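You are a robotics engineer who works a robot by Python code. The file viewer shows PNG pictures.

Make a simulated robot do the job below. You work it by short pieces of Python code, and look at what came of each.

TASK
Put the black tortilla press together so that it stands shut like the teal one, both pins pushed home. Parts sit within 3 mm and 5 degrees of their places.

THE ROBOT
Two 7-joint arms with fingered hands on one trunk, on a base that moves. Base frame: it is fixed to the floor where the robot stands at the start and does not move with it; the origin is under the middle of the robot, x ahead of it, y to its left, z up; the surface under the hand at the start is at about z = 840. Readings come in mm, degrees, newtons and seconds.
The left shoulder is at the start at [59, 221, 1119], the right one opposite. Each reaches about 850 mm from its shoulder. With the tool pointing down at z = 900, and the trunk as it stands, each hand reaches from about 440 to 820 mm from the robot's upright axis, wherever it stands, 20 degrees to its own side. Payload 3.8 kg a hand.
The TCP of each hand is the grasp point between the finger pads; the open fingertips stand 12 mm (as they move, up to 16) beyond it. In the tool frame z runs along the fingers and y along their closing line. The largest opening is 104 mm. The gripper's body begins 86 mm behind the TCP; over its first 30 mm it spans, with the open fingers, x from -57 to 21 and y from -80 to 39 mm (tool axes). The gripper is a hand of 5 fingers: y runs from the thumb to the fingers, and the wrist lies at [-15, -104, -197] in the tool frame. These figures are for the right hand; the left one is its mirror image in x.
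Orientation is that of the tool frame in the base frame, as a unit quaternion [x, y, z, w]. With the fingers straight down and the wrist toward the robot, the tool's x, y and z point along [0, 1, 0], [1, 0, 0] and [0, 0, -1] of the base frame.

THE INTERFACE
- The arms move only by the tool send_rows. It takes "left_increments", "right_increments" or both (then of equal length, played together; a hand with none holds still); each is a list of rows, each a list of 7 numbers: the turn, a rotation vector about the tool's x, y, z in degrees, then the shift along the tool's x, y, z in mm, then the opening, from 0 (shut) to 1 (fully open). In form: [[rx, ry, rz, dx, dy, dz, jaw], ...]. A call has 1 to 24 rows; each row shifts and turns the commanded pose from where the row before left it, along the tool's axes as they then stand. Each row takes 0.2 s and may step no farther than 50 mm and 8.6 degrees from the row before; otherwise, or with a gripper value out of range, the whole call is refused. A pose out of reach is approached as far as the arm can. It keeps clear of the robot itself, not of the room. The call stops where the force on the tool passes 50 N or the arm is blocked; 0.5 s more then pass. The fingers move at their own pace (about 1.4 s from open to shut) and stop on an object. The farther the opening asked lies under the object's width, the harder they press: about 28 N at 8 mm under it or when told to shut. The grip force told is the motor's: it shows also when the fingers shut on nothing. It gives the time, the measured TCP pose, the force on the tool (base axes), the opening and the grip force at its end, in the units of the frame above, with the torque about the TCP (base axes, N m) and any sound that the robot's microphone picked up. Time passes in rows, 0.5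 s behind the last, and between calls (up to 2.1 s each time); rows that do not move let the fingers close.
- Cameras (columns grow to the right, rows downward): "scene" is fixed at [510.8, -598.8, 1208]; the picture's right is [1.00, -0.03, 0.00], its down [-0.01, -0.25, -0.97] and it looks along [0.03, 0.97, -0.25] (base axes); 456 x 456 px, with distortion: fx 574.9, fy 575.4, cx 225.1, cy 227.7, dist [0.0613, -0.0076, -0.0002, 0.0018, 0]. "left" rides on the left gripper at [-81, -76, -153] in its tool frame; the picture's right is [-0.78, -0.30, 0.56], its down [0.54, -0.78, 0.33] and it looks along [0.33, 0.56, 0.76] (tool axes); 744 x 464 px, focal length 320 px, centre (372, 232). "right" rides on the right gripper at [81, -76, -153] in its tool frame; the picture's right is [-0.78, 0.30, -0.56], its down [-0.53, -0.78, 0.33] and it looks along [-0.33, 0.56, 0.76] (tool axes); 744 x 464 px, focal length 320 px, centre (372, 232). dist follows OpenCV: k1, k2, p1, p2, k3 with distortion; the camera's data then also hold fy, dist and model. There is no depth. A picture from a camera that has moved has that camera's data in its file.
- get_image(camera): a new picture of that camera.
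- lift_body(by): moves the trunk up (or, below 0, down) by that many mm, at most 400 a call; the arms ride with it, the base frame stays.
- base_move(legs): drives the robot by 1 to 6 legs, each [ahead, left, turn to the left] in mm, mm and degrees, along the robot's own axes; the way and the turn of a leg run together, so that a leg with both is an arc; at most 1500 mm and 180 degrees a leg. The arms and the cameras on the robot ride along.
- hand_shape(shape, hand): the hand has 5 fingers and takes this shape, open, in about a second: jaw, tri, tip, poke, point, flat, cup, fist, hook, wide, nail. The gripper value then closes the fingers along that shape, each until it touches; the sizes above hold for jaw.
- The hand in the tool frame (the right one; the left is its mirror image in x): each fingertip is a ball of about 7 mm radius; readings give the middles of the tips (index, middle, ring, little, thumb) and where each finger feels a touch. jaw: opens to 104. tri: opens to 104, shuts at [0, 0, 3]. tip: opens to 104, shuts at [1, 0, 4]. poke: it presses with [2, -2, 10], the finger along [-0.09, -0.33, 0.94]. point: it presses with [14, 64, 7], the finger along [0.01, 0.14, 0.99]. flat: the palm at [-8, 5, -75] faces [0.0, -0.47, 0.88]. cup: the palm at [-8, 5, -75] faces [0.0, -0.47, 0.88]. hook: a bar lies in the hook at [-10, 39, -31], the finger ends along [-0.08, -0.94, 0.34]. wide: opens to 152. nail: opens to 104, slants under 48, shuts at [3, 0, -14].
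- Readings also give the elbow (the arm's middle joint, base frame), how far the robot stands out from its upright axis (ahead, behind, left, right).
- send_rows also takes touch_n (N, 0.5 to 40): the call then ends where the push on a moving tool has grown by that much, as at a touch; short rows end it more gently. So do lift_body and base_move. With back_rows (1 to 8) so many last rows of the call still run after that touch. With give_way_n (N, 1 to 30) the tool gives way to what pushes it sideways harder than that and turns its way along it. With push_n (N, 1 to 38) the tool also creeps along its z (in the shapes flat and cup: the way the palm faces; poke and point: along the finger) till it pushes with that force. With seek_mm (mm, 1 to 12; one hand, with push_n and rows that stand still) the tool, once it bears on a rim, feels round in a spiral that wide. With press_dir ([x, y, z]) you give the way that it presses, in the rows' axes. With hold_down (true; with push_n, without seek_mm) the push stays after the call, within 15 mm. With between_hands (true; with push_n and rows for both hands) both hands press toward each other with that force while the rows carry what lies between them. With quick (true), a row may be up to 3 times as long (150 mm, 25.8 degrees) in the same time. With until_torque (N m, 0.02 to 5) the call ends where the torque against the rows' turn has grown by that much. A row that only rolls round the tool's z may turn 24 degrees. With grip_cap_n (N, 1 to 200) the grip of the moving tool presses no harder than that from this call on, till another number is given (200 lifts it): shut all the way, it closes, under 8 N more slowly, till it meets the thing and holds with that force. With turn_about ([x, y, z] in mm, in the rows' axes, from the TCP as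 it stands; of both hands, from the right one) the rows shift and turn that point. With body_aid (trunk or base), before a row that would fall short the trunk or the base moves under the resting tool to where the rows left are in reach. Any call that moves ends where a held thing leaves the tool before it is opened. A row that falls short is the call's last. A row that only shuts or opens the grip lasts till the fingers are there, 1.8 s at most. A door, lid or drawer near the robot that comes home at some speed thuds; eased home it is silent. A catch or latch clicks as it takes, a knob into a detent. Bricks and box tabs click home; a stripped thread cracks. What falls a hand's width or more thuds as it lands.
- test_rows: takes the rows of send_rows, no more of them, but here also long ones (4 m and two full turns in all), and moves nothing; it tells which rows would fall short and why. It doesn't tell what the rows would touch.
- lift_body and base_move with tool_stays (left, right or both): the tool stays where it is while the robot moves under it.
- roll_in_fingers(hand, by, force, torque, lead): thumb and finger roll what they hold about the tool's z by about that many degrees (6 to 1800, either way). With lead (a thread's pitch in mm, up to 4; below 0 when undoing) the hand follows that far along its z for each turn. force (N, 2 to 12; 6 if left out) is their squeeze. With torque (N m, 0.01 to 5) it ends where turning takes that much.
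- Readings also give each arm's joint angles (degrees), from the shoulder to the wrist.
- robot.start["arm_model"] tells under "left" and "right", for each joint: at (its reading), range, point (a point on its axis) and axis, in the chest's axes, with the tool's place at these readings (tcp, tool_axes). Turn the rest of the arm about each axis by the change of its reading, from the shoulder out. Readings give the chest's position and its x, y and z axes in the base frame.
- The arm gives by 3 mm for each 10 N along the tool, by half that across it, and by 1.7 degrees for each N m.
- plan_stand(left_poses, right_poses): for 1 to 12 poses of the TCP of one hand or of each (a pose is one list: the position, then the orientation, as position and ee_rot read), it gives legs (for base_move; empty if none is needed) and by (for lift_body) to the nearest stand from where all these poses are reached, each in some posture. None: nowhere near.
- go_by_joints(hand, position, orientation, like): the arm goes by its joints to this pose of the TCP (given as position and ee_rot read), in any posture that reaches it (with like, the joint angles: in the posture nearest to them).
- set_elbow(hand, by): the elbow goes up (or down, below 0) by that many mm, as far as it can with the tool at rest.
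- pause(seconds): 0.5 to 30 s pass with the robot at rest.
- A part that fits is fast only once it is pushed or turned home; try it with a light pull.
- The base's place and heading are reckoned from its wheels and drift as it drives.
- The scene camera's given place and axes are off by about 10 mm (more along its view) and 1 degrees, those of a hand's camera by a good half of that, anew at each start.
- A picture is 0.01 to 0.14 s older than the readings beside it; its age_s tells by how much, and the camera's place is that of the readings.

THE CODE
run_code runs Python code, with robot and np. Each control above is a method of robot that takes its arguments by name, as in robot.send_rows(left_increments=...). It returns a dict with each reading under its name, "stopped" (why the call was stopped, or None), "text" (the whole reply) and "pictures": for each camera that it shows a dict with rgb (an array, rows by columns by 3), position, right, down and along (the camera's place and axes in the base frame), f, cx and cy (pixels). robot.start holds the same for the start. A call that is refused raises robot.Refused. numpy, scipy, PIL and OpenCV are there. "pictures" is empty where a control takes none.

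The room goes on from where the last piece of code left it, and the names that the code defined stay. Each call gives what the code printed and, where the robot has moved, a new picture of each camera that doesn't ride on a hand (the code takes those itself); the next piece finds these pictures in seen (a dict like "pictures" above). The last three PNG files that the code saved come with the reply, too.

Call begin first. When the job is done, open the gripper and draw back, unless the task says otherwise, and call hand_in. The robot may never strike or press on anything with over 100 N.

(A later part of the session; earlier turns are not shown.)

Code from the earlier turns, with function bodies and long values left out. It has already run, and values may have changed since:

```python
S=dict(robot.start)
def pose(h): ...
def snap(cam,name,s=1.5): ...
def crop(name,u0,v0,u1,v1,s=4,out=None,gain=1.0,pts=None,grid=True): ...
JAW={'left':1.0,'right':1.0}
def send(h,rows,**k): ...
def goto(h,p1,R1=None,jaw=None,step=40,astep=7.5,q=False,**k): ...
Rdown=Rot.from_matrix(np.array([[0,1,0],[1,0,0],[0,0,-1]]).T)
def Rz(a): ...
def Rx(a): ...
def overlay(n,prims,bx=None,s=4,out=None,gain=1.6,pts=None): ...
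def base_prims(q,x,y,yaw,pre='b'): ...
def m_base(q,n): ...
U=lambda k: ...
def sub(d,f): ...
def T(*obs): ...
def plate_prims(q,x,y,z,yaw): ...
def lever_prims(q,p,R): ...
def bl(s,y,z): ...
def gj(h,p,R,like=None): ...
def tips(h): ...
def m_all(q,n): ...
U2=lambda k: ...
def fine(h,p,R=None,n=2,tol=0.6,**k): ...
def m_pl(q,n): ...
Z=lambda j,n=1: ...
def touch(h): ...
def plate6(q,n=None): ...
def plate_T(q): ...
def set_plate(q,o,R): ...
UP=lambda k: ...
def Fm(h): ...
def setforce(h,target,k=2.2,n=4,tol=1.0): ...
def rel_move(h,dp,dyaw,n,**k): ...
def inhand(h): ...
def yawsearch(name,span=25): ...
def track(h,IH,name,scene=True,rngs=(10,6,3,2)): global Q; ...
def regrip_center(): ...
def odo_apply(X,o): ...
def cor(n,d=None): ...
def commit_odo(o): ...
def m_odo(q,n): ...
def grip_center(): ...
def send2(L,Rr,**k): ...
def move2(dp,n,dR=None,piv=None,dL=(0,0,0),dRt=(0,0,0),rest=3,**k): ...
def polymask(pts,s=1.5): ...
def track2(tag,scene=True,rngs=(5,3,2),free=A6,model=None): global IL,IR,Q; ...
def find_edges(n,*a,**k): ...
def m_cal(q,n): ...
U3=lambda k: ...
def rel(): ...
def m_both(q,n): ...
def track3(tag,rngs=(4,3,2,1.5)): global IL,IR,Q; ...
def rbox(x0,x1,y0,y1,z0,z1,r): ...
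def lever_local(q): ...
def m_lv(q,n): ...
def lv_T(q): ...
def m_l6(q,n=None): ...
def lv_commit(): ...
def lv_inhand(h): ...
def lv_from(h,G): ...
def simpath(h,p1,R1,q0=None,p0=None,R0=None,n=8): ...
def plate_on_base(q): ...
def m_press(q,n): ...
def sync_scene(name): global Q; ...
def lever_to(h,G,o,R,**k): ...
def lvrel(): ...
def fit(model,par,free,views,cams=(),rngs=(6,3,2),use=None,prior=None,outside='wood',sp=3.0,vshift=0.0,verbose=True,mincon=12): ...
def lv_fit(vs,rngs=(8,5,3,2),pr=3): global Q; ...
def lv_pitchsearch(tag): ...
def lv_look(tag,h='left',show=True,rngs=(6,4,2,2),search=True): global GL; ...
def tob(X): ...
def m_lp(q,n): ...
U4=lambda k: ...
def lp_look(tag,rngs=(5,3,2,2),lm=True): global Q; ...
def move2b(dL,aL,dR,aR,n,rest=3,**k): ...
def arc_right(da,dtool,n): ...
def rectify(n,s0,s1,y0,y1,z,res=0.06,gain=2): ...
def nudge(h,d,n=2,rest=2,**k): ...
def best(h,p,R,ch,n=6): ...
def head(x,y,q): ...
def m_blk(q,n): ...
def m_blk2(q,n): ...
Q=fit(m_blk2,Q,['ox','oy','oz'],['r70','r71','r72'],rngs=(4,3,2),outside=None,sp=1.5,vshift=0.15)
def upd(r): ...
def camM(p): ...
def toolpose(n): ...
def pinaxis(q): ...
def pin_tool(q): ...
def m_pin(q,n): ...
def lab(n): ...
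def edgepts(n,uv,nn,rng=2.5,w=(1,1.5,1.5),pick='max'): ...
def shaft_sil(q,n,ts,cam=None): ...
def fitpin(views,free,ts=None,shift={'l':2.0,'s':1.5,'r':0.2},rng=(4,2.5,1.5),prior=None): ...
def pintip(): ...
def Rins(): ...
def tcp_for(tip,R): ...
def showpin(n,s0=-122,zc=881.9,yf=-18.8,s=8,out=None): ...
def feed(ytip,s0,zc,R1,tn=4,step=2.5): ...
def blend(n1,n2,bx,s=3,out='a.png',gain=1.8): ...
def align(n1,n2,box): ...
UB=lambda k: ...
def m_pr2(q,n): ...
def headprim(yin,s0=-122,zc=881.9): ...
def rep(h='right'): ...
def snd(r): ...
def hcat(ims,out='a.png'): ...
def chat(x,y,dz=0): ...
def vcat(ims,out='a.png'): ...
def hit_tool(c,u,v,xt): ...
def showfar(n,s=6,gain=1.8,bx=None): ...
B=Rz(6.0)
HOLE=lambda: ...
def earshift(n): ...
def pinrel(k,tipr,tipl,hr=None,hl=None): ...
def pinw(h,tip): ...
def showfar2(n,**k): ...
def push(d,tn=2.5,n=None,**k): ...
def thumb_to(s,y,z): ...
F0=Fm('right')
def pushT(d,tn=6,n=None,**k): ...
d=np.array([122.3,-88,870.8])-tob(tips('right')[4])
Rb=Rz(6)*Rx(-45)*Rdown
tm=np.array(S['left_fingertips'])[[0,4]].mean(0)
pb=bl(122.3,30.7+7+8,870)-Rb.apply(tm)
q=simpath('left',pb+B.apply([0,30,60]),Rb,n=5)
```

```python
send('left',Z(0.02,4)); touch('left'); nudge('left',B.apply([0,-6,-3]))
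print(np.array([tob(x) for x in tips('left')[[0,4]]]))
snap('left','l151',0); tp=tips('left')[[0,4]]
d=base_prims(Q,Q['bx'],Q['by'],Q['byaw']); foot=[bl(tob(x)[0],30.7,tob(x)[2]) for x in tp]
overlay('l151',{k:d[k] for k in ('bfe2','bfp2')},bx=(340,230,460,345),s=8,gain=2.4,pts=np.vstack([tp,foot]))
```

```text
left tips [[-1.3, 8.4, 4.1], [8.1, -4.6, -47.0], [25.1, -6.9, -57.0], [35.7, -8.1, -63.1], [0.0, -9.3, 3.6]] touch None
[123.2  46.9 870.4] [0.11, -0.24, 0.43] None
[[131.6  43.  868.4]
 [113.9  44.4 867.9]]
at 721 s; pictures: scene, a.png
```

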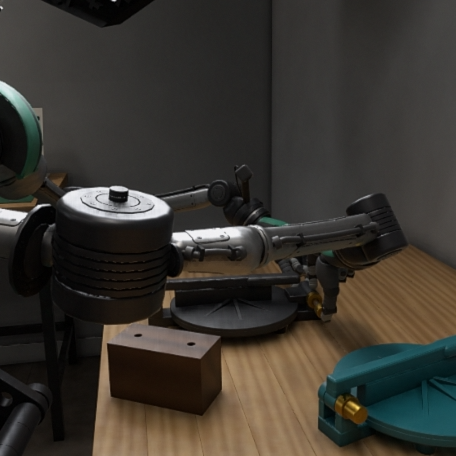

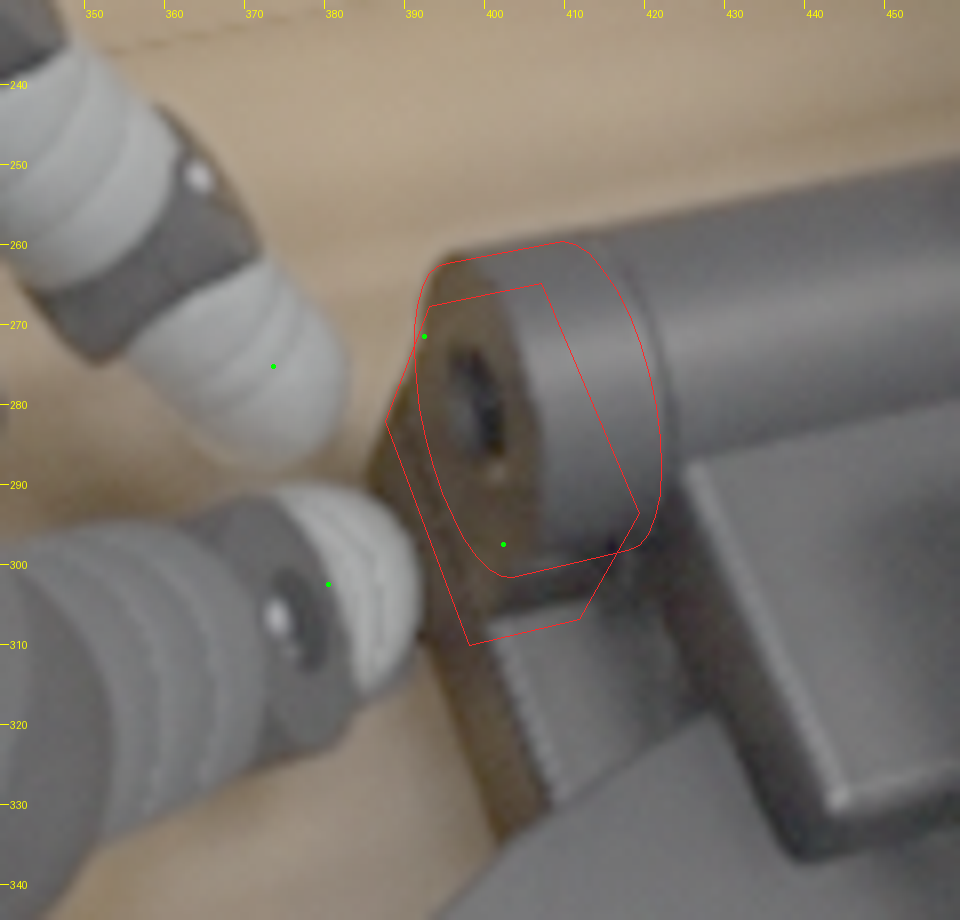

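```python
FL0=Fm('left'); F0=Fm('right')
def both():
    send('left',Z(JAW['left'],3)); return B.inv().apply(np.array(S['left_mean force'])-FL0).round(1),B.inv().apply(np.array(S['right_mean force'])-F0).round(1)
def pushL(d,tn=4):
    p,R=pose('left'); v=R.inv().apply(B.apply(d)); n=max(1,int(np.ceil(np.linalg.norm(d)/1.0)))
    r=send('left',[[0,0,0,*(v/n).tolist(),JAW['left']]]*n,touch_n=tn); stp=r['stopped']
    FL,FR=both(); p,R=pose('left'); t=[None if x is None else tob(p+R.apply(x)).round(1).tolist() for x in (S.get('left_touch') or [])]
    print('Ltips',tob(tips('left')[[0,4]].mean(0)),'FL',FL,'FR',FR,t,stp); return FL
for i in range(8):
    FL=pushL([0.2 if i<2 else 0,-2.5 if i<2 else -1.5,0])
    if FL[1]>4: break
```

```text
Ltips [121.4  40.7 866.2] FL [-0.7 -0.3  0.3] FR [0.2 0.1 0.2] [] None
Ltips [122.3  39.3 866.6] FL [-0.4  0.4 -0. ] FR [ 0.3 -0.1  0.3] [] None
Ltips [122.8  39.2 867.1] FL [-0.1  0.1  0.4] FR [-0.  -0.2  0.3] [[133.0, 31.7, 862.5], None, None, None, None] None
Ltips [121.6  36.6 868.1] FL [0.6 1.4 0.6] FR [-0.1 -0.1  0.2] [[132.1, 29.0, 865.4], None, None, None, None] None
Ltips [121.8  36.4 868. ] FL [ 1.7  2.7 -0.4] FR [-0.2 -0.2  0.2] [[132.0, 29.1, 864.3], None, None, None, [111.0, 28.2, 864.4]] None
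Ltips [123.3  36.  866.4] FL [0.2 5.7 0. ] FR [ 0.3 -0.1  0.3] [[133.6, 29.6, 861.7], None, None, None, [113.1, 29.4, 862.4]] None
at 733 s; pictures: scene
```

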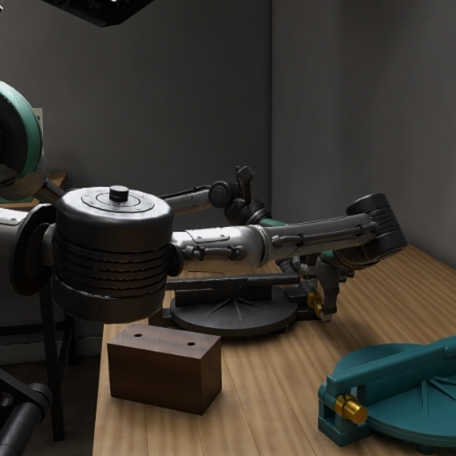

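```python
snap('left','l152',0)
for i in range(8):
    stp,F=pushT([0,2.5,0],tn=15); FL=B.inv().apply(np.array(S['left_mean force'])-FL0); print('      FL',FL.round(1))
    if stp or F[1]<-12: break
snap('left','l153',0); snap('right','r153')
vcat([crop(n,340,200,600,350,s=4,gain=2.2,out='a.png') for n in('l152','l153')])
```

```text
thumb [124.3 -84.2 869.1] F [ 0.1 -0.6  0. ] [None, None, None, None, [123.0, -77.2, 869.6]] [] None
      FL [ 0.3  5.7 -0.4]
thumb [123.2 -85.1 869.8] F [ 0.  -3.2  0.4] [None, None, None, None, [123.2, -77.8, 870.0]] [] None
      FL [ 0.5  6.3 -0.1]
thumb [123.4 -82.6 869.6] F [ 0.3 -6.9  0.6] [None, None, None, None, [123.0, -75.5, 868.7]] [] None
      FL [ 0.6  6.6 -0.1]
thumb [121.8 -82.2 868.7] F [-0.4 -9.5  0.9] [None, None, None, None, [122.3, -77.0, 868.6]] [] None
      FL [ 0.7  7.1 -0.3]
thumb [123.2 -77.2 869.8] F [  0.  -12.2   0.1] [None, None, None, None, [122.2, -71.1, 868.8]] [] None
      FL [ 0.3  7.5 -0.1]
at 744 s; pictures: scene, r153.png, a.png
```

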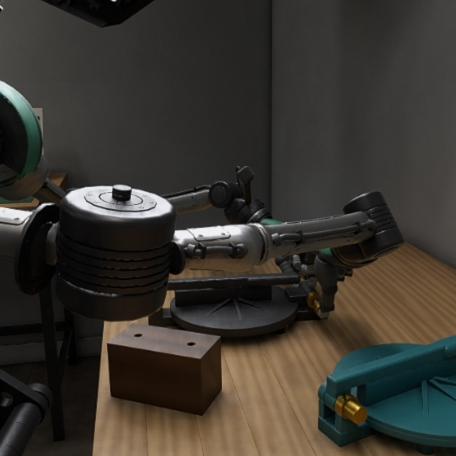

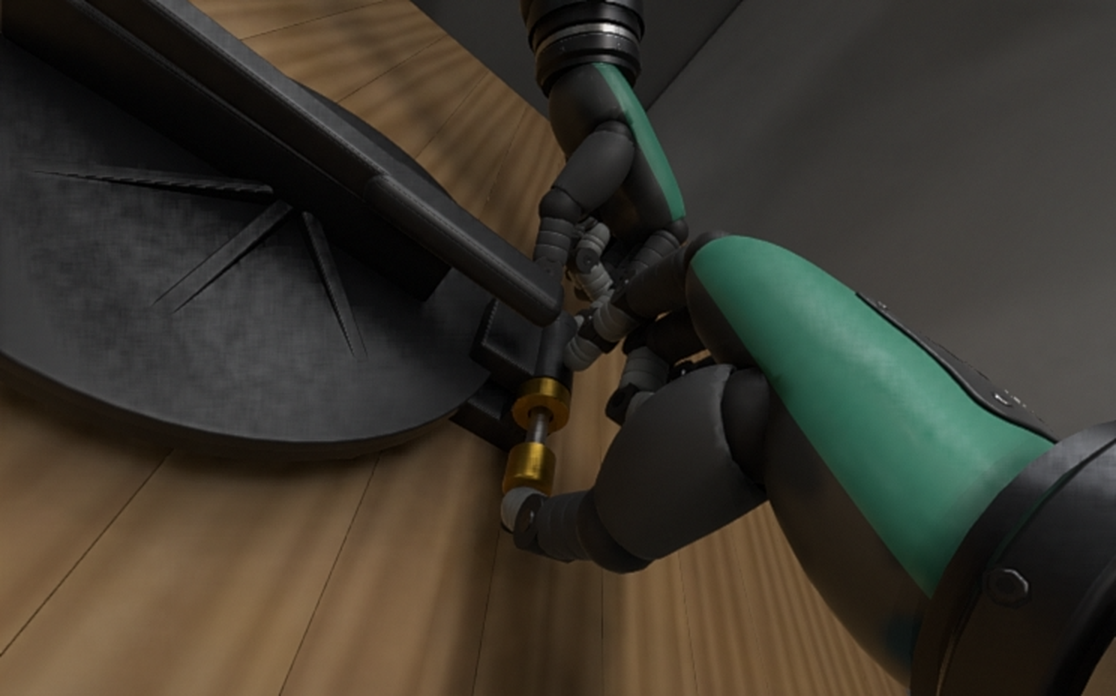

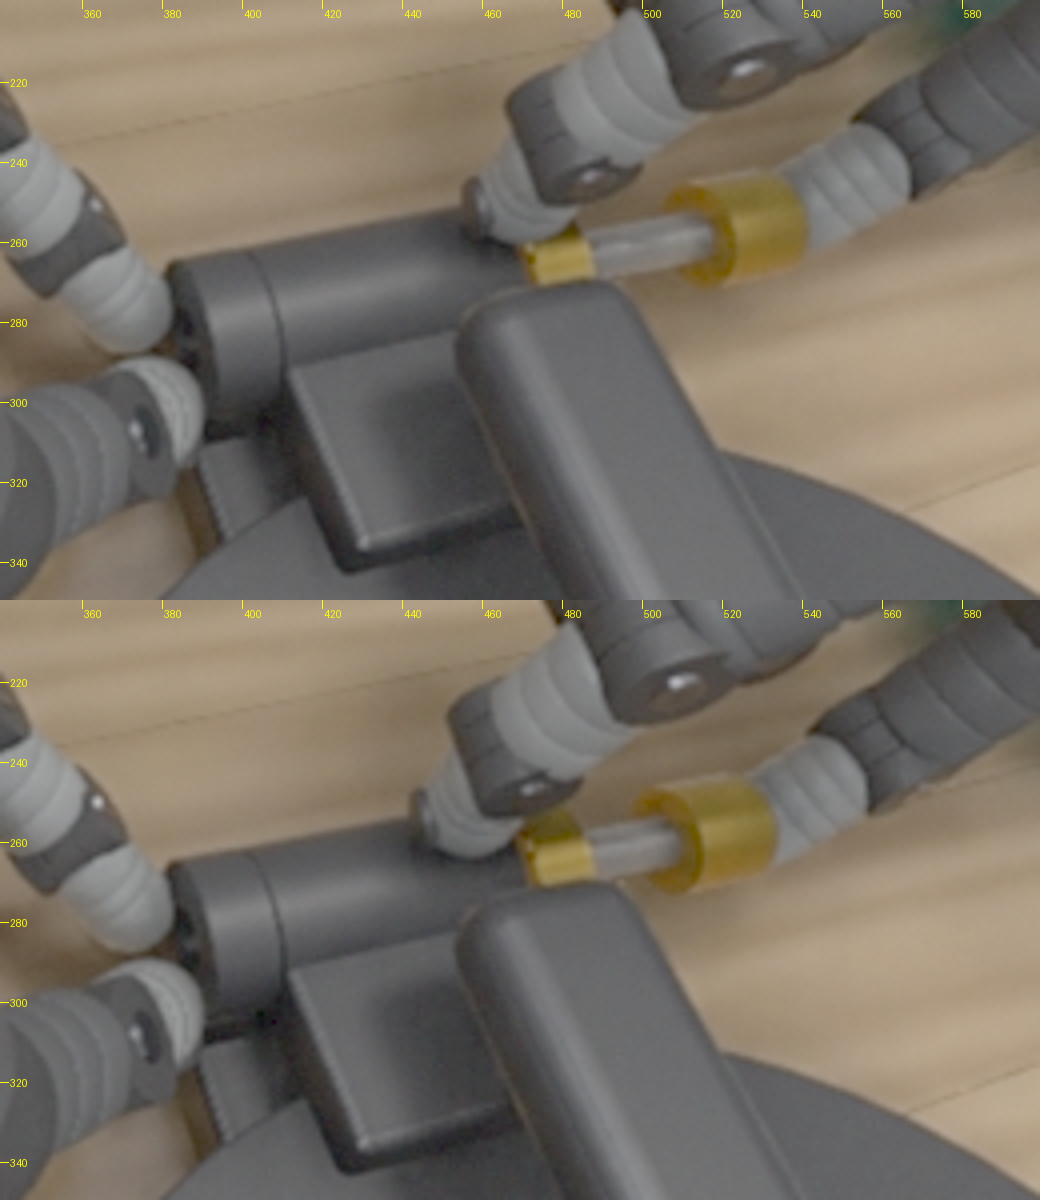

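```python
for i in range(5):
    stp,F=pushT([0,2.5,0.15],tn=15); FL=B.inv().apply(np.array(S['left_mean force'])-FL0); print('      FL',FL.round(1))
    if stp or F[1]<-17 or F[1]>-3: break
snap('left','l154',0); snap('right','r154',0)
vcat([crop(n,340,200,600,350,s=4,gain=2.2,out='a.png') for n in('l153','l154')])
```

```text
thumb [122.8 -74.  869.1] F [-0.3 -7.1  0.1] [None, None, None, None, [121.9, -69.1, 869.5]] [] None
      FL [0.7 5.9 0.5]
thumb [122.2 -73.5 869.7] F [ 0.  -8.1 -0.2] [None, None, None, None, [122.0, -68.7, 869.7]] [] None
      FL [1.  5.9 0.8]
thumb [121.4 -70.4 870. ] F [ 0.  -9.4 -0.4] [None, None, None, None, [120.9, -63.7, 870.0]] [] None
      FL [0.9 6.  0.6]
thumb [124.2 -67.5 870.5] F [-0.4 -8.9 -0.5] [None, None, None, None, [123.3, -63.0, 870.7]] [] None
      FL [0.9 6.5 0.5]
thumb [124.2 -65.1 870.2] F [-0.1 -8.9 -0.1] [None, None, None, None, [124.3, -59.8, 870.1]] [] None
      FL [0.4 6.2 0.5]
at 753 s; pictures: scene, a.png
```

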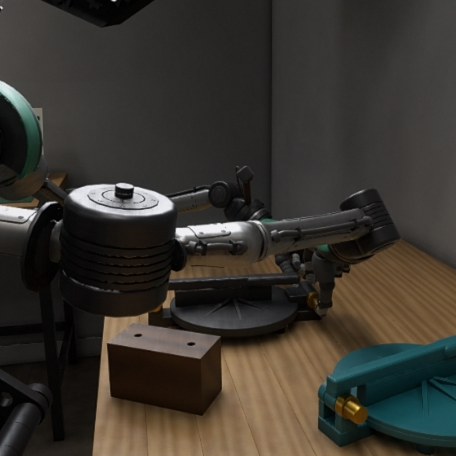

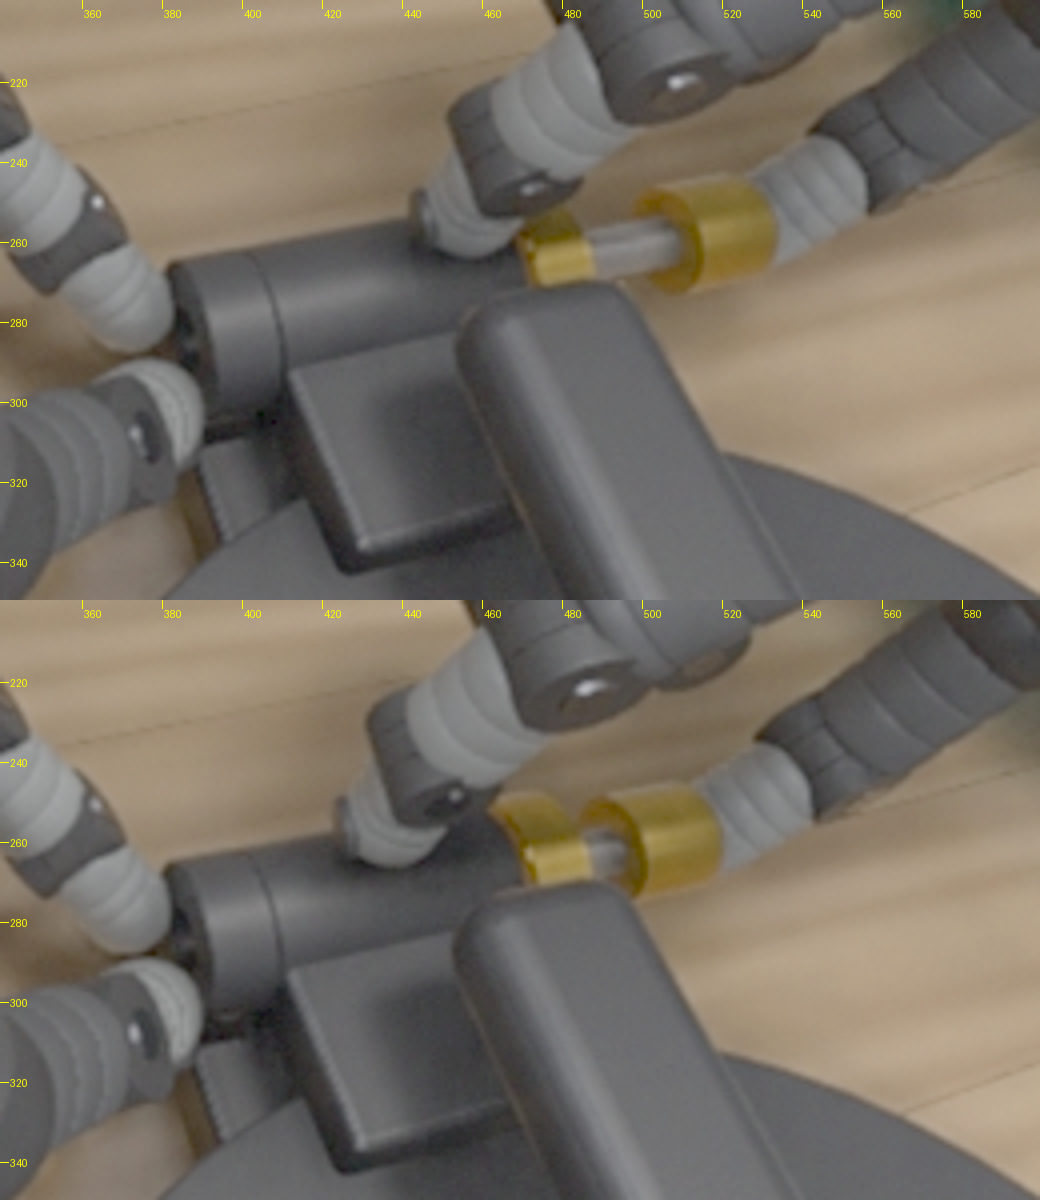

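```python
for i in range(7):
    stp,F=pushT([-0.1,2.5,0.1],tn=15); FL=B.inv().apply(np.array(S['left_mean force'])-FL0); print('      FL',FL.round(1))
    if stp or F[1]<-15 or F[1]>-3: break
snap('left','l155',0); snap('right','r155',0)
vcat([crop(n,340,200,600,350,s=4,gain=2.2,out='a.png') for n in('l154','l155')])
```

```text
thumb [122.3 -64.1 871. ] F [-0.1 -9.1 -0.4] [None, None, None, None, [123.3, -58.3, 870.4]] [] None
      FL [0.9 6.2 0.8]
thumb [124.2 -58.7 871.7] F [-0.3 -8.8 -0.7] [None, None, None, None, [124.2, -53.8, 872.0]] [] None
      FL [0.6 6.3 0.7]
thumb [124.4 -59.7 870.9] F [-0.3 -9.  -0.4] [None, None, None, None, [124.9, -53.4, 870.9]] [] None
      FL [0.9 5.9 0.8]
thumb [123.8 -55.8 871.9] F [-0.1 -9.5 -1.2] [None, None, None, None, [124.0, -49.3, 871.5]] [] None
      FL [1.1 6.4 0.6]
thumb [124.4 -54.3 870.8] F [-0.2 -9.7 -0.8] [None, None, None, None, [124.3, -48.4, 871.0]] ['heard: snap'] None
      FL [0.9 6.5 0.4]
thumb [123.1 -54.3 871.7] F [  0.2 -11.3  -0.9] [None, None, None, None, [122.8, -48.6, 870.5]] [] None
      FL [0.5 6.6 0.7]
thumb [123.3 -54.1 871.1] F [ -0.8 -15.1  -1.1] [None, None, None, None, [123.8, -47.8, 871.4]] [] None
      FL [0.6 7.6 0.6]
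at 766 s; pictures: scene, a.png
```

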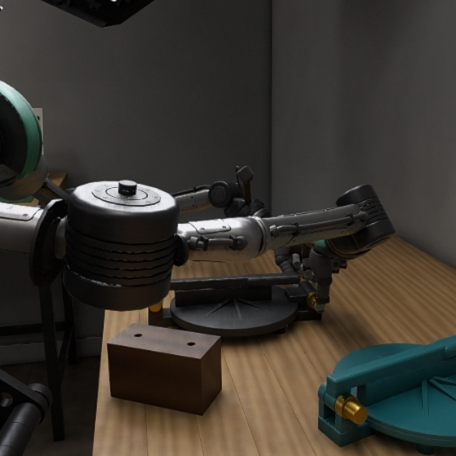

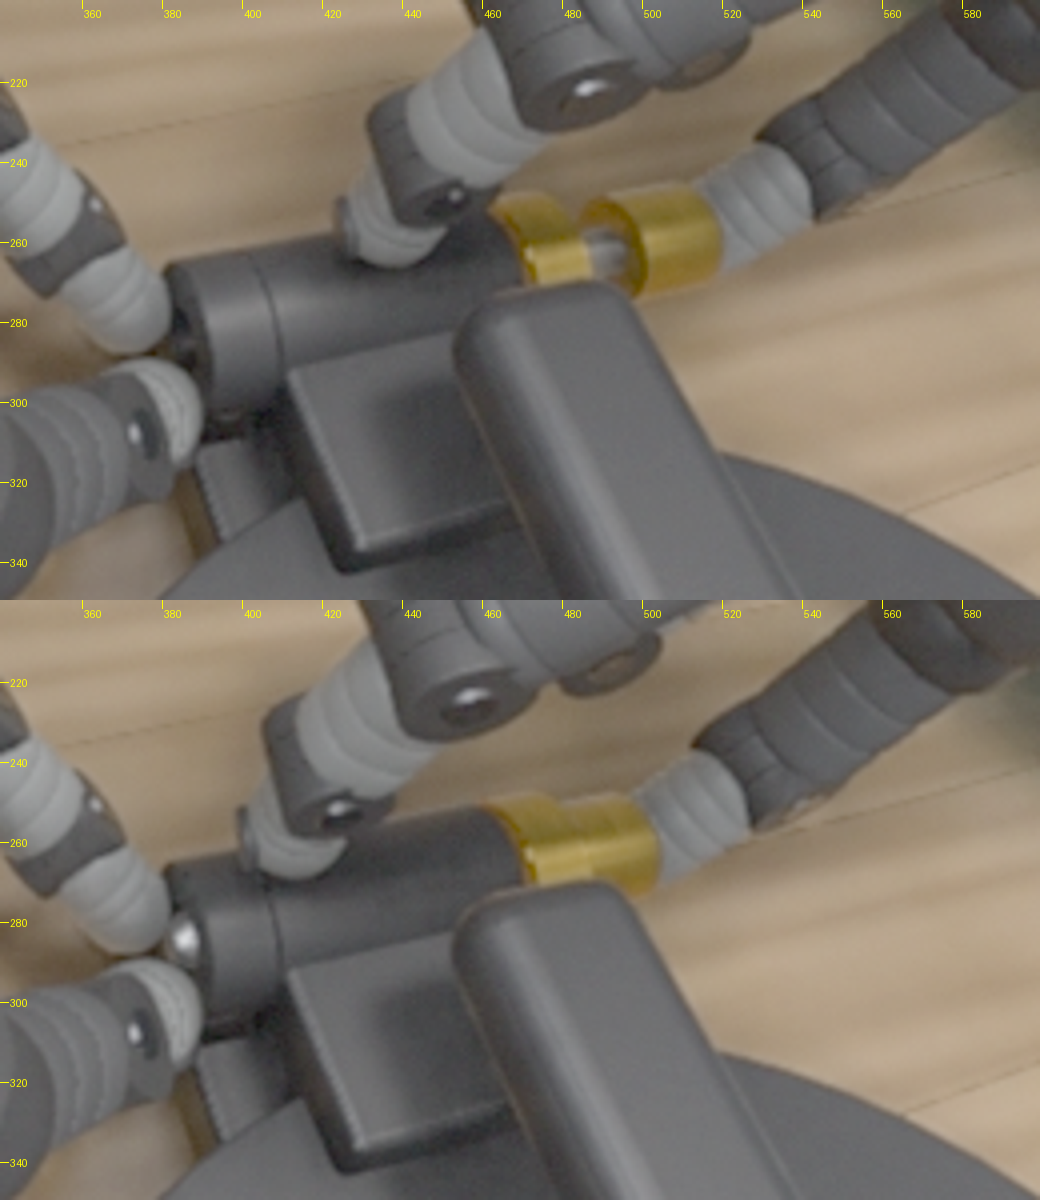

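```python
pushT([0,-7,0],tn=30); pushL([0,3,0],tn=30); pushT([0,-8,0],tn=30); pushL([0,8,0],tn=30)
p,R=pose('right'); goto('right',p+B.apply([0,-10,15]),R,step=6); 
p,R=pose('left'); goto('left',p+B.apply([0,30,60]),R,step=10)
p,R=pose('right'); goto('right',p+B.apply([0,-30,80]),R,step=12)
send('left',Z(0.5,4))
goto('left',bl(130,84,985),Rz(6)*Rdown,step=15,astep=6)
snap('left','l156'); snap('right','r156')
```

```text
thumb [123.3 -53.4 870. ] F [ -0.5 -10.4  -3.7] [None, None, None, None, [122.4, -49.8, 869.6]] [] None
Ltips [122.9  36.1 866.9] FL [1.  1.8 0.4] FR [-0.5 -7.4 -2.5] [[132.7, 29.5, 864.8], None, None, None, [111.6, 29.3, 863.6]] None
thumb [123.2 -57.2 872.4] F [ 0.4 -0.   0.2] [] [] None
Ltips [121.7  37.4 867.4] FL [-0.6  0.9  0. ] FR [-0.2  0.   0.4] [[132.4, 28.8, 864.0], None, None, None, None] stopped in row 4 (left hand): the held thing left the tool; the commanded pose is now the measured one
right pos [655.7 235.9 903.6] F [0.6, -0.4, -0.2] T [0.0, -0.02, -0.01] w 56.9 gf 0.0 stopped None t 776.1
   err [ 0.3 -1.   1. ] ang 0.0
left pos [643.7 342.5 928.4] F [0.2, 0.4, -0.1] T [0.01, 0.0, 0.01] w 3.1 gf 0.1 stopped None t 778.0
   err [ 0.4  1.7 -1.3] ang 0.0
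right pos [658.2 205.8 983.3] F [0.4, -0.7, -0.1] T [0.0, 0.03, -0.02] w 56.9 gf 0.1 stopped None t 780.2
   err [-0.5 -0.4  0. ] ang 0.0
left pos [648.6 354.3 985.1] F [-1.6, -0.4, -0.2] T [0.01, 0.0, 0.01] w 51.0 gf 0.1 stopped None t 783.9
   err [-0.9 -1.4  0.1] ang 0.3
at 784 s; pictures: scene, l156.png, r156.png
```

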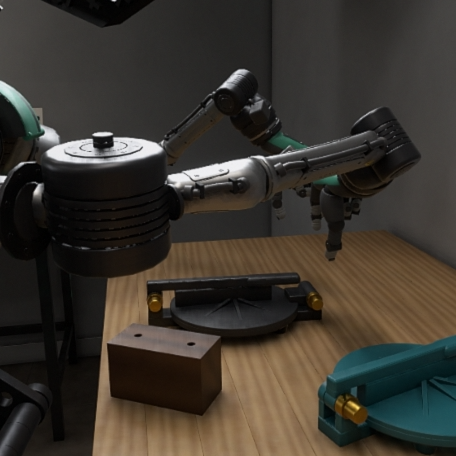

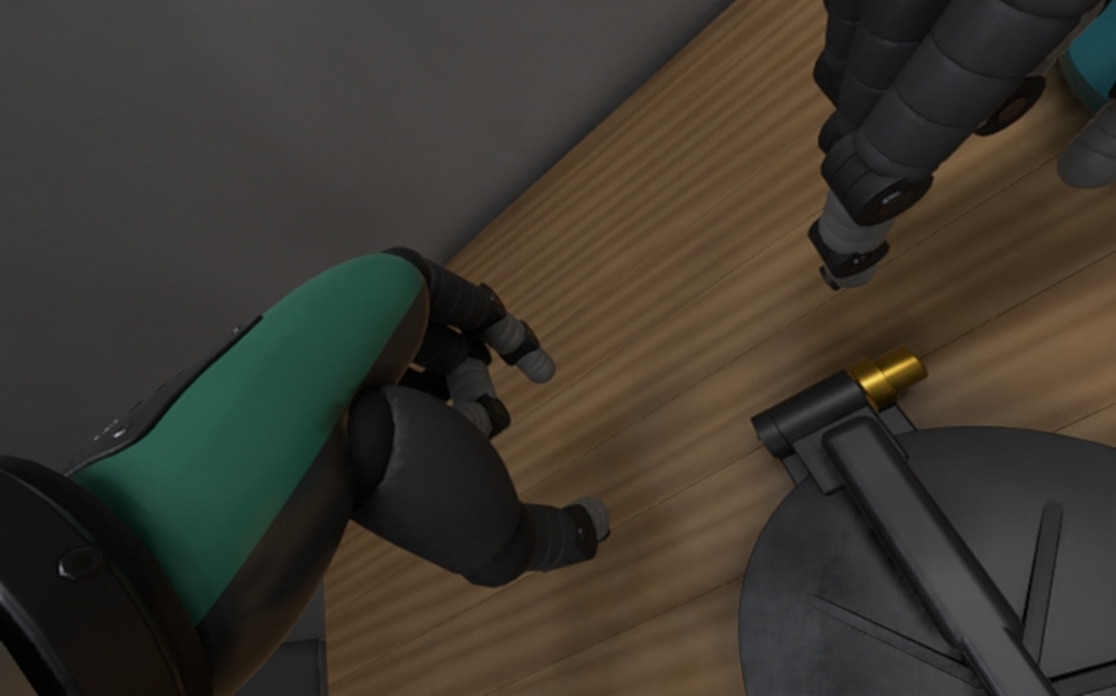

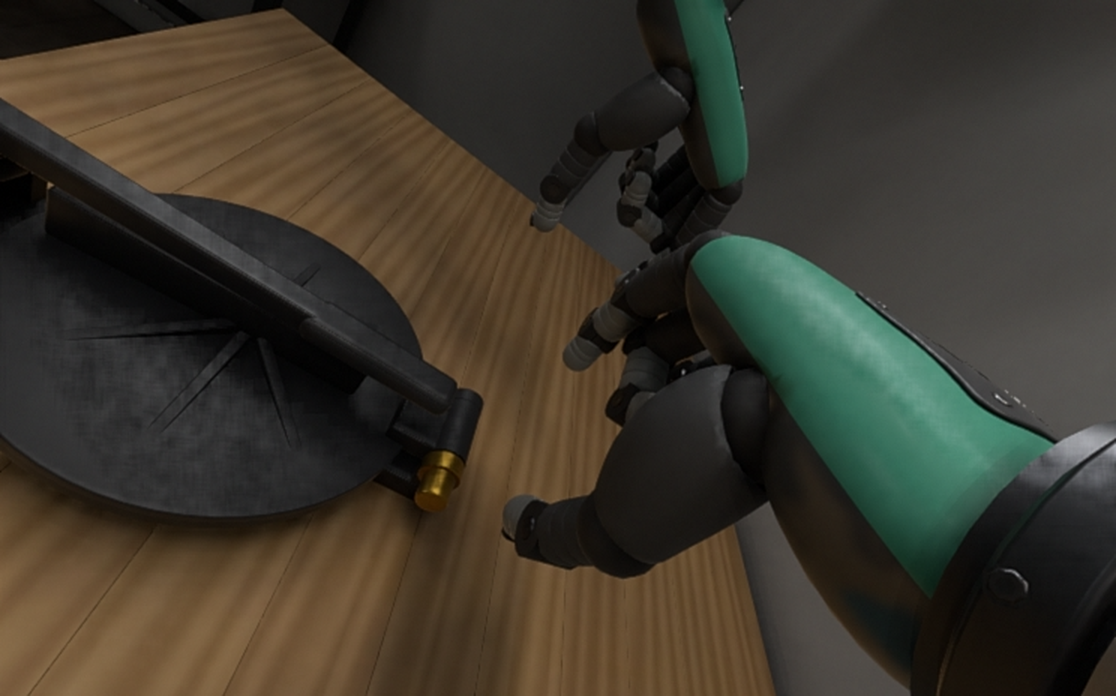

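```python
goto('right',np.array([620,40,1020.]),Rz(60)*Rdown,step=15,astep=5)
goto('left',bl(-20,81,985),Rz(6)*Rdown,step=15)
snap('left','l157'); print(tob(cor('l157')['position']))
q=fit(m_pr2,Q,['bx','by','byaw','ds','dy'],['l157'],rngs=(4,2,1.5),use=UB,sp=1.5)
Q.update({k:q[k] for k in['bx','by','byaw']}); B=Rz(Q['byaw'])
hcat([rectify('l157',-140,-70,-40,30,908.5,res=0.12,gain=2.3),rectify('l157',30,110,-35,35,908.5,res=0.12,gain=2.3)])
```

```text
right pos [ 620.5   41.8 1021. ] F [0.3, 0.0, -0.1] T [0.03, -0.03, 0.02] w 56.9 gf 0.0 stopped None t 786.8
   err [0.5 1.8 1. ] ang 0.3
left pos [501.7 338.6 985.4] F [0.5, -0.4, -0.7] T [0.04, -0.02, -0.01] w 51.0 gf 0.0 stopped None t 789.3
   err [1.1 1.5 0.4] ang 0.3
[ -95.6    1.7 1137.8]
{'l157': (388, 0.13)} {'bx': 530.64, 'by': 258.2, 'byaw': 5.43, 'ds': 0.13, 'dy': -0.11}
at 789 s; pictures: scene, l157.png, a.png
```

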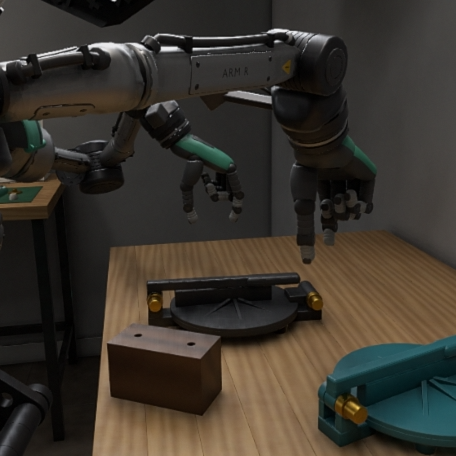

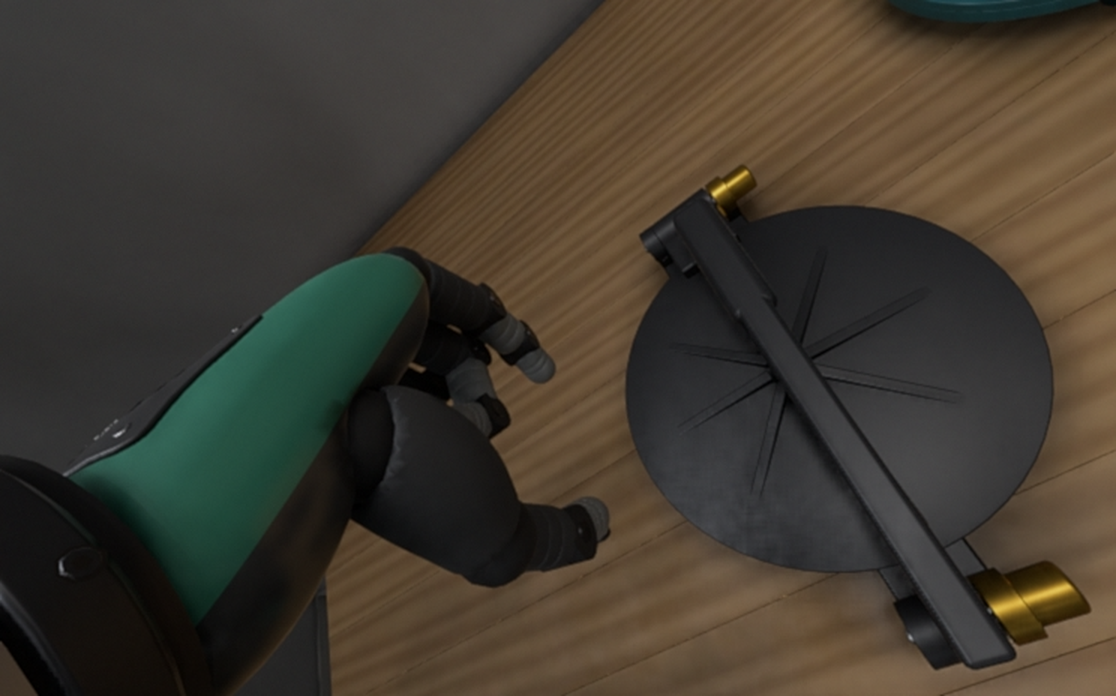

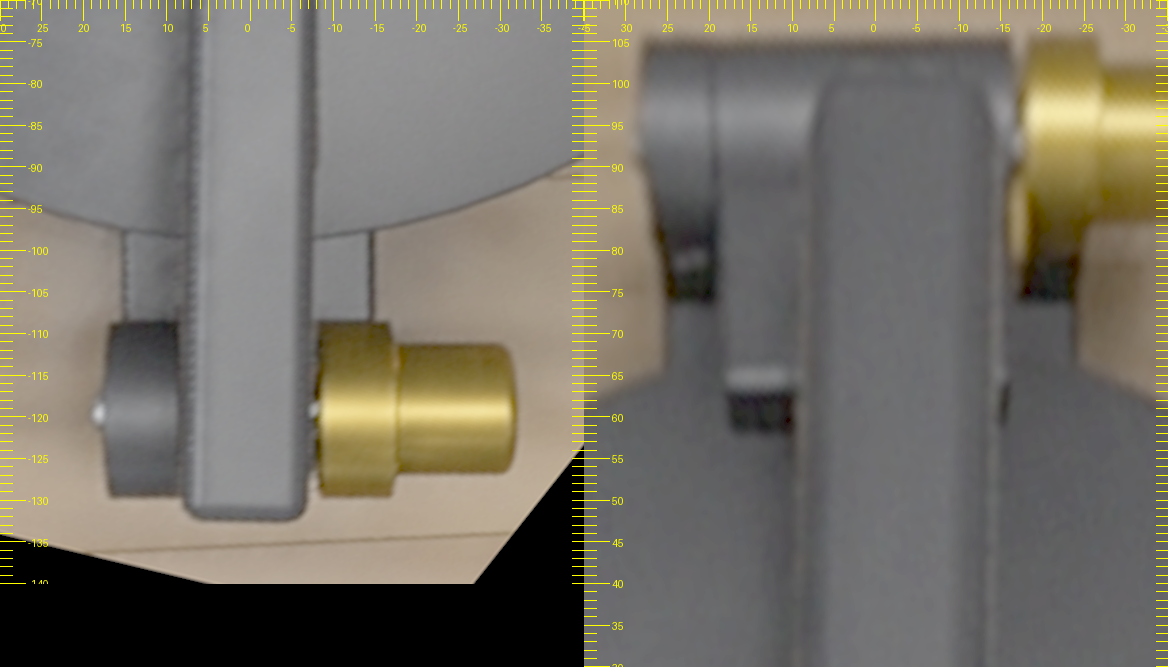

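```python
Rl=Rz(Q['byaw']-90)*Rdown; pl=bl(72,2,905.5)
q=simpath('left',pl+[0,0,60],Rl,n=4)
goto('left',pl+[0,0,60],Rl,step=15,astep=6)
r=goto('left',pl,Rl,step=6,touch_n=2.5); fine('left',pl,Rl); F0=Fm('left'); print(np.array([tob(x) for x in tips('left')[[0,4]]]))
for i in range(10):
    nudge('left',B.apply([0,1.3,0])); rep('left')
    if S.get('left_touch'): break
snap('left','l158')
```

```text
[ 58.  63. -33. 133.  64. -87.  39.] e 0.0 m 11 [ 259.  609. 1039.]
   [ 64.  61. -40. 122.  76. -77.  12.] e 0.0 m 22 [ 274.  603. 1045.]
   [ 77.  57. -54. 108.  92. -74. -16.] e 0.0 m 36 [ 304.  588. 1063.]
   [ 87.  48. -66.  91. 107. -78. -44.] e 0.0 m 37 [ 345.  556. 1084.]
left pos [601.2 266.8 966.5] F [0.7, -0.4, -0.1] T [0.01, 0.01, 0.0] w 51.0 gf 0.1 stopped None t 793.1
   err [-0.9 -0.2  1. ] ang 0.1
left pos [601.8 267.4 906.6] F [0.3, -0.3, 0.2] T [0.0, 0.01, 0.02] w 51.0 gf 0.1 stopped None t 796.0
   err [-0.3  0.4  1.1] ang 0.2
left pos [600.4 266.4 905.7] F [0.6, 0.2, 0.4] T [0.0, 0.02, 0.03] w 51.0 gf 0.0 stopped None t 797.1
   err [-1.7 -0.6  0.2] ang 0.14
[[ 69.9 -32.1 902.7]
 [ 70.2  35.  902.3]]
[ 71.3   2.6 905.9] [0.48, -0.08, -0.14] None
jaw 0.5 w 51.0 gf 0.1 tcp [ 71.3   2.6 905.9] F [ 0.4 -0.1 -0.1] []  None
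[ 71.3   4.2 905. ] [-0.14, -0.38, 0.23] None
jaw 0.5 w 51.0 gf 0.0 tcp [ 71.3   4.2 905. ] F [-0.2 -0.4  0.2] []  None
[ 72.2   5.3 905.6] [0.01, 0.09, 0.23] None
jaw 0.5 w 51.0 gf 0.1 tcp [ 72.2   5.3 905.6] F [-0.   0.1  0.2] []  None
[ 70.6   6.4 905.7] [0.07, 0.15, 0.26] None
jaw 0.5 w 51.0 gf 0.0 tcp [ 70.6   6.4 905.7] F [0.  0.1 0.3] []  None
[ 70.6   6.4 905.6] [-0.4, -0.28, -0.2] None
jaw 0.5 w 51.0 gf 0.1 tcp [ 70.6   6.4 905.6] F [-0.5 -0.3 -0.2] []  None
[ 71.1   7.7 905.1] [0.06, 0.44, 0.21] None
jaw 0.5 w 51.0 gf 0.0 tcp [ 71.1   7.7 905.1] F [0.  0.4 0.2] []  None
[ 72.3  10.5 905.8] [-0.17, 0.19, -0.04] None
jaw 0.5 w 51.1 gf 0.0 tcp [ 72.3  10.5 905.8] F [-0.2  0.2 -0. ] []  None
[ 70.9  11.4 905.8] [0.5, -0.49, -0.02] None
jaw 0.5 w 51.8 gf 0.0 tcp [ 70.9  11.4 905.8] F [ 0.4 -0.6 -0. ] [[70.5, -15.6, 901.9], None, None, None, None]  None
at 805 s; pictures: scene, l158.png
```

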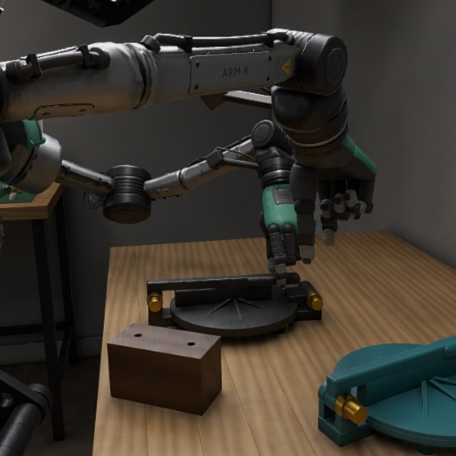

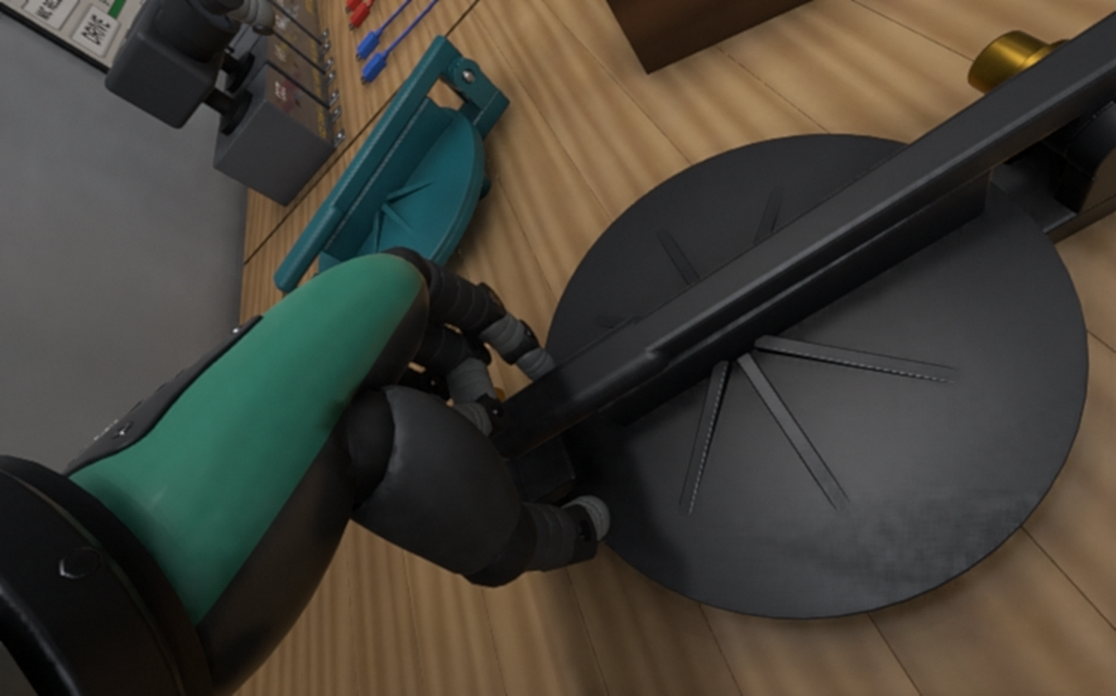

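```python
def levshift(n):
    a=align('l158',n,(460,215,660,350))[0]; b=align('l158',n,(415,205,455,255))[0]; return a,b,b-a
for i in range(4):
    nudge('left',B.apply([0,1.3,0])); rep('left'); n='l%d'%(159+i); snap('left',n,0)
    try: print(levshift(n))
    except Exception as e: print(e)
    F=B.inv().apply(np.array(S['left_mean force'])-F0)
    if F[1]<-3: break
hcat([crop(k,360,170,540,330,s=3.2,gain=2.6,out='a.png') for k in('l158',n)])
```

```text
[ 70.6  12.6 905.1] [-0.2, -0.55, -0.08] None
jaw 0.5 w 52.2 gf 0.1 tcp [ 70.6  12.6 905.1] F [-0.3 -0.6 -0.1] [[71.5, -13.4, 901.1], None, None, None, None]  None
(array([-0.4, -1.5], dtype=float32), array([-0.3, -1.1], dtype=float32), array([0.1, 0.4], dtype=float32))
[ 72.3  15.  906.4] [0.13, -0.74, 0.07] None
jaw 0.5 w 51.6 gf 0.1 tcp [ 72.3  15.  906.4] F [-0.  -0.8  0.1] [[72.3, -11.7, 902.5], None, None, None, None]  None
OpenCV(4.12.0) /io/opencv/modules/video/src/ecc.cpp:589: error: (-7:Iterations do not converge) The algorithm stopped before its convergence. The correlation is going to be minimized. Images may be uncorrelated or non-overlapped in function 'findTransformECC'

[ 71.1  15.4 904.8] [0.47, -1.18, 0.57] None
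jaw 0.5 w 51.7 gf 0.0 tcp [ 71.1  15.4 904.8] F [ 0.3 -1.2  0.6] [[69.8, -10.5, 900.1], None, None, None, None]  None
OpenCV(4.12.0) /io/opencv/modules/video/src/ecc.cpp:589: error: (-7:Iterations do not converge) The algorithm stopped before its convergence. The correlation is going to be minimized. Images may be uncorrelated or non-overlapped in function 'findTransformECC'

[ 69.3  16.5 906.2] [-0.25, -0.42, -0.46] None
jaw 0.5 w 51.9 gf 0.0 tcp [ 69.3  16.5 906.2] F [-0.4 -0.4 -0.5] [[69.3, -10.0, 902.4], None, None, None, None]  None
OpenCV(4.12.0) /io/opencv/modules/video/src/ecc.cpp:589: error: (-7:Iterations do not converge) The algorithm stopped before its convergence. The correlation is going to be minimized. Images may be uncorrelated or non-overlapped in function 'findTransformECC'
at 809 s; pictures: scene, a.png
```

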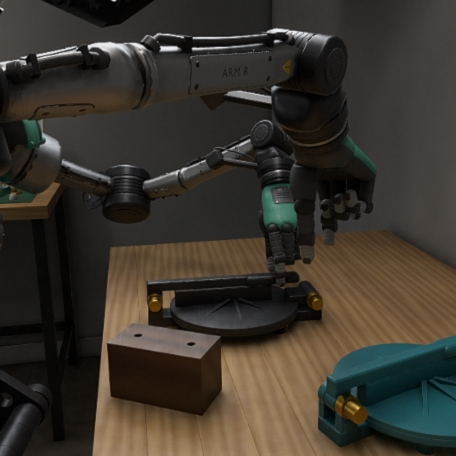

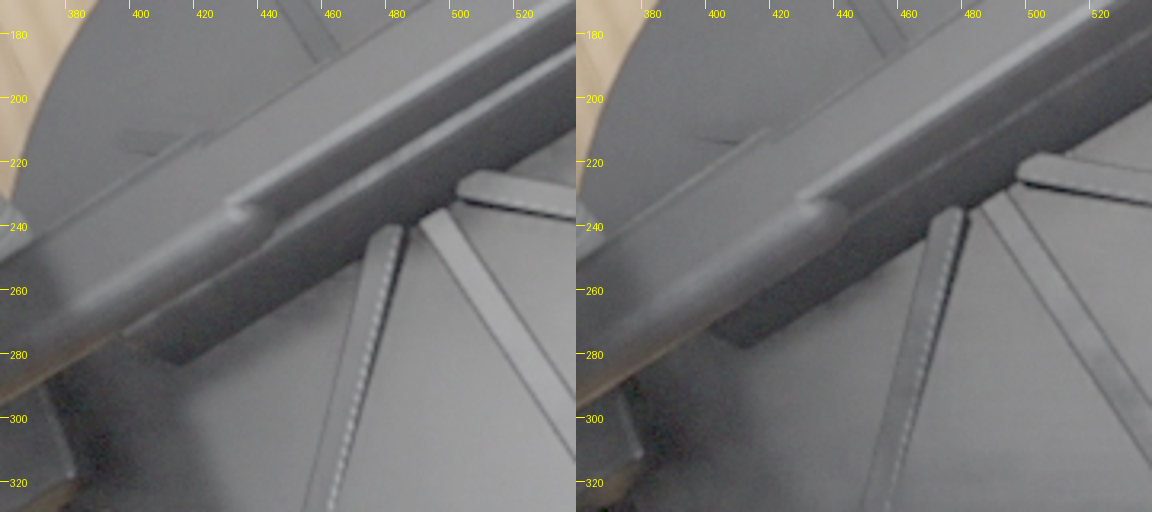

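```python
nudge('left',B.apply([0,-10,0]),n=4)
p,R=pose('left'); goto('left',p+[0,0,75],R,step=12,touch_n=4)
goto('left',bl(-20,81,985),Rz(6)*Rdown,step=15,astep=6); Fm('left')
snap('left','l165'); print(tob(cor('l165')['position']))
q=fit(m_pr2,Q,['bx','by','byaw','ds','dy'],['l165'],rngs=(4,2,1.5),use=UB,sp=1.5)
Q.update({k:q[k] for k in['bx','by','byaw']}); B=Rz(Q['byaw'])
hcat([rectify('l165',-140,-70,-40,30,908.5,res=0.12,gain=2.3),rectify('l165',30,110,-48,35,908.5,res=0.12,gain=2.3)])
```

```text
[ 70.8   6.9 906.2] [0.32, 0.21, -0.2] None
left pos [601.3 272.4 979.8] F [-0.2, 1.2, 0.1] T [0.02, 0.03, -0.04] w 51.6 gf 0.1 stopped None t 813.3
   err [ 0.8  0.6 -1.4] ang 0.0
left pos [502.8 336.8 985.8] F [0.7, -0.3, -0.6] T [-0.03, 0.0, 0.03] w 51.6 gf 0.1 stopped None t 817.0
   err [-0.3 -0.2  0.8] ang 0.3
[ -95.4   -2.  1137.7]
{'l165': (383, 0.23)} {'bx': 531.79, 'by': 258.12, 'byaw': 5.72, 'ds': 0.07, 'dy': -0.66}
at 818 s; pictures: scene, l165.png, a.png
```

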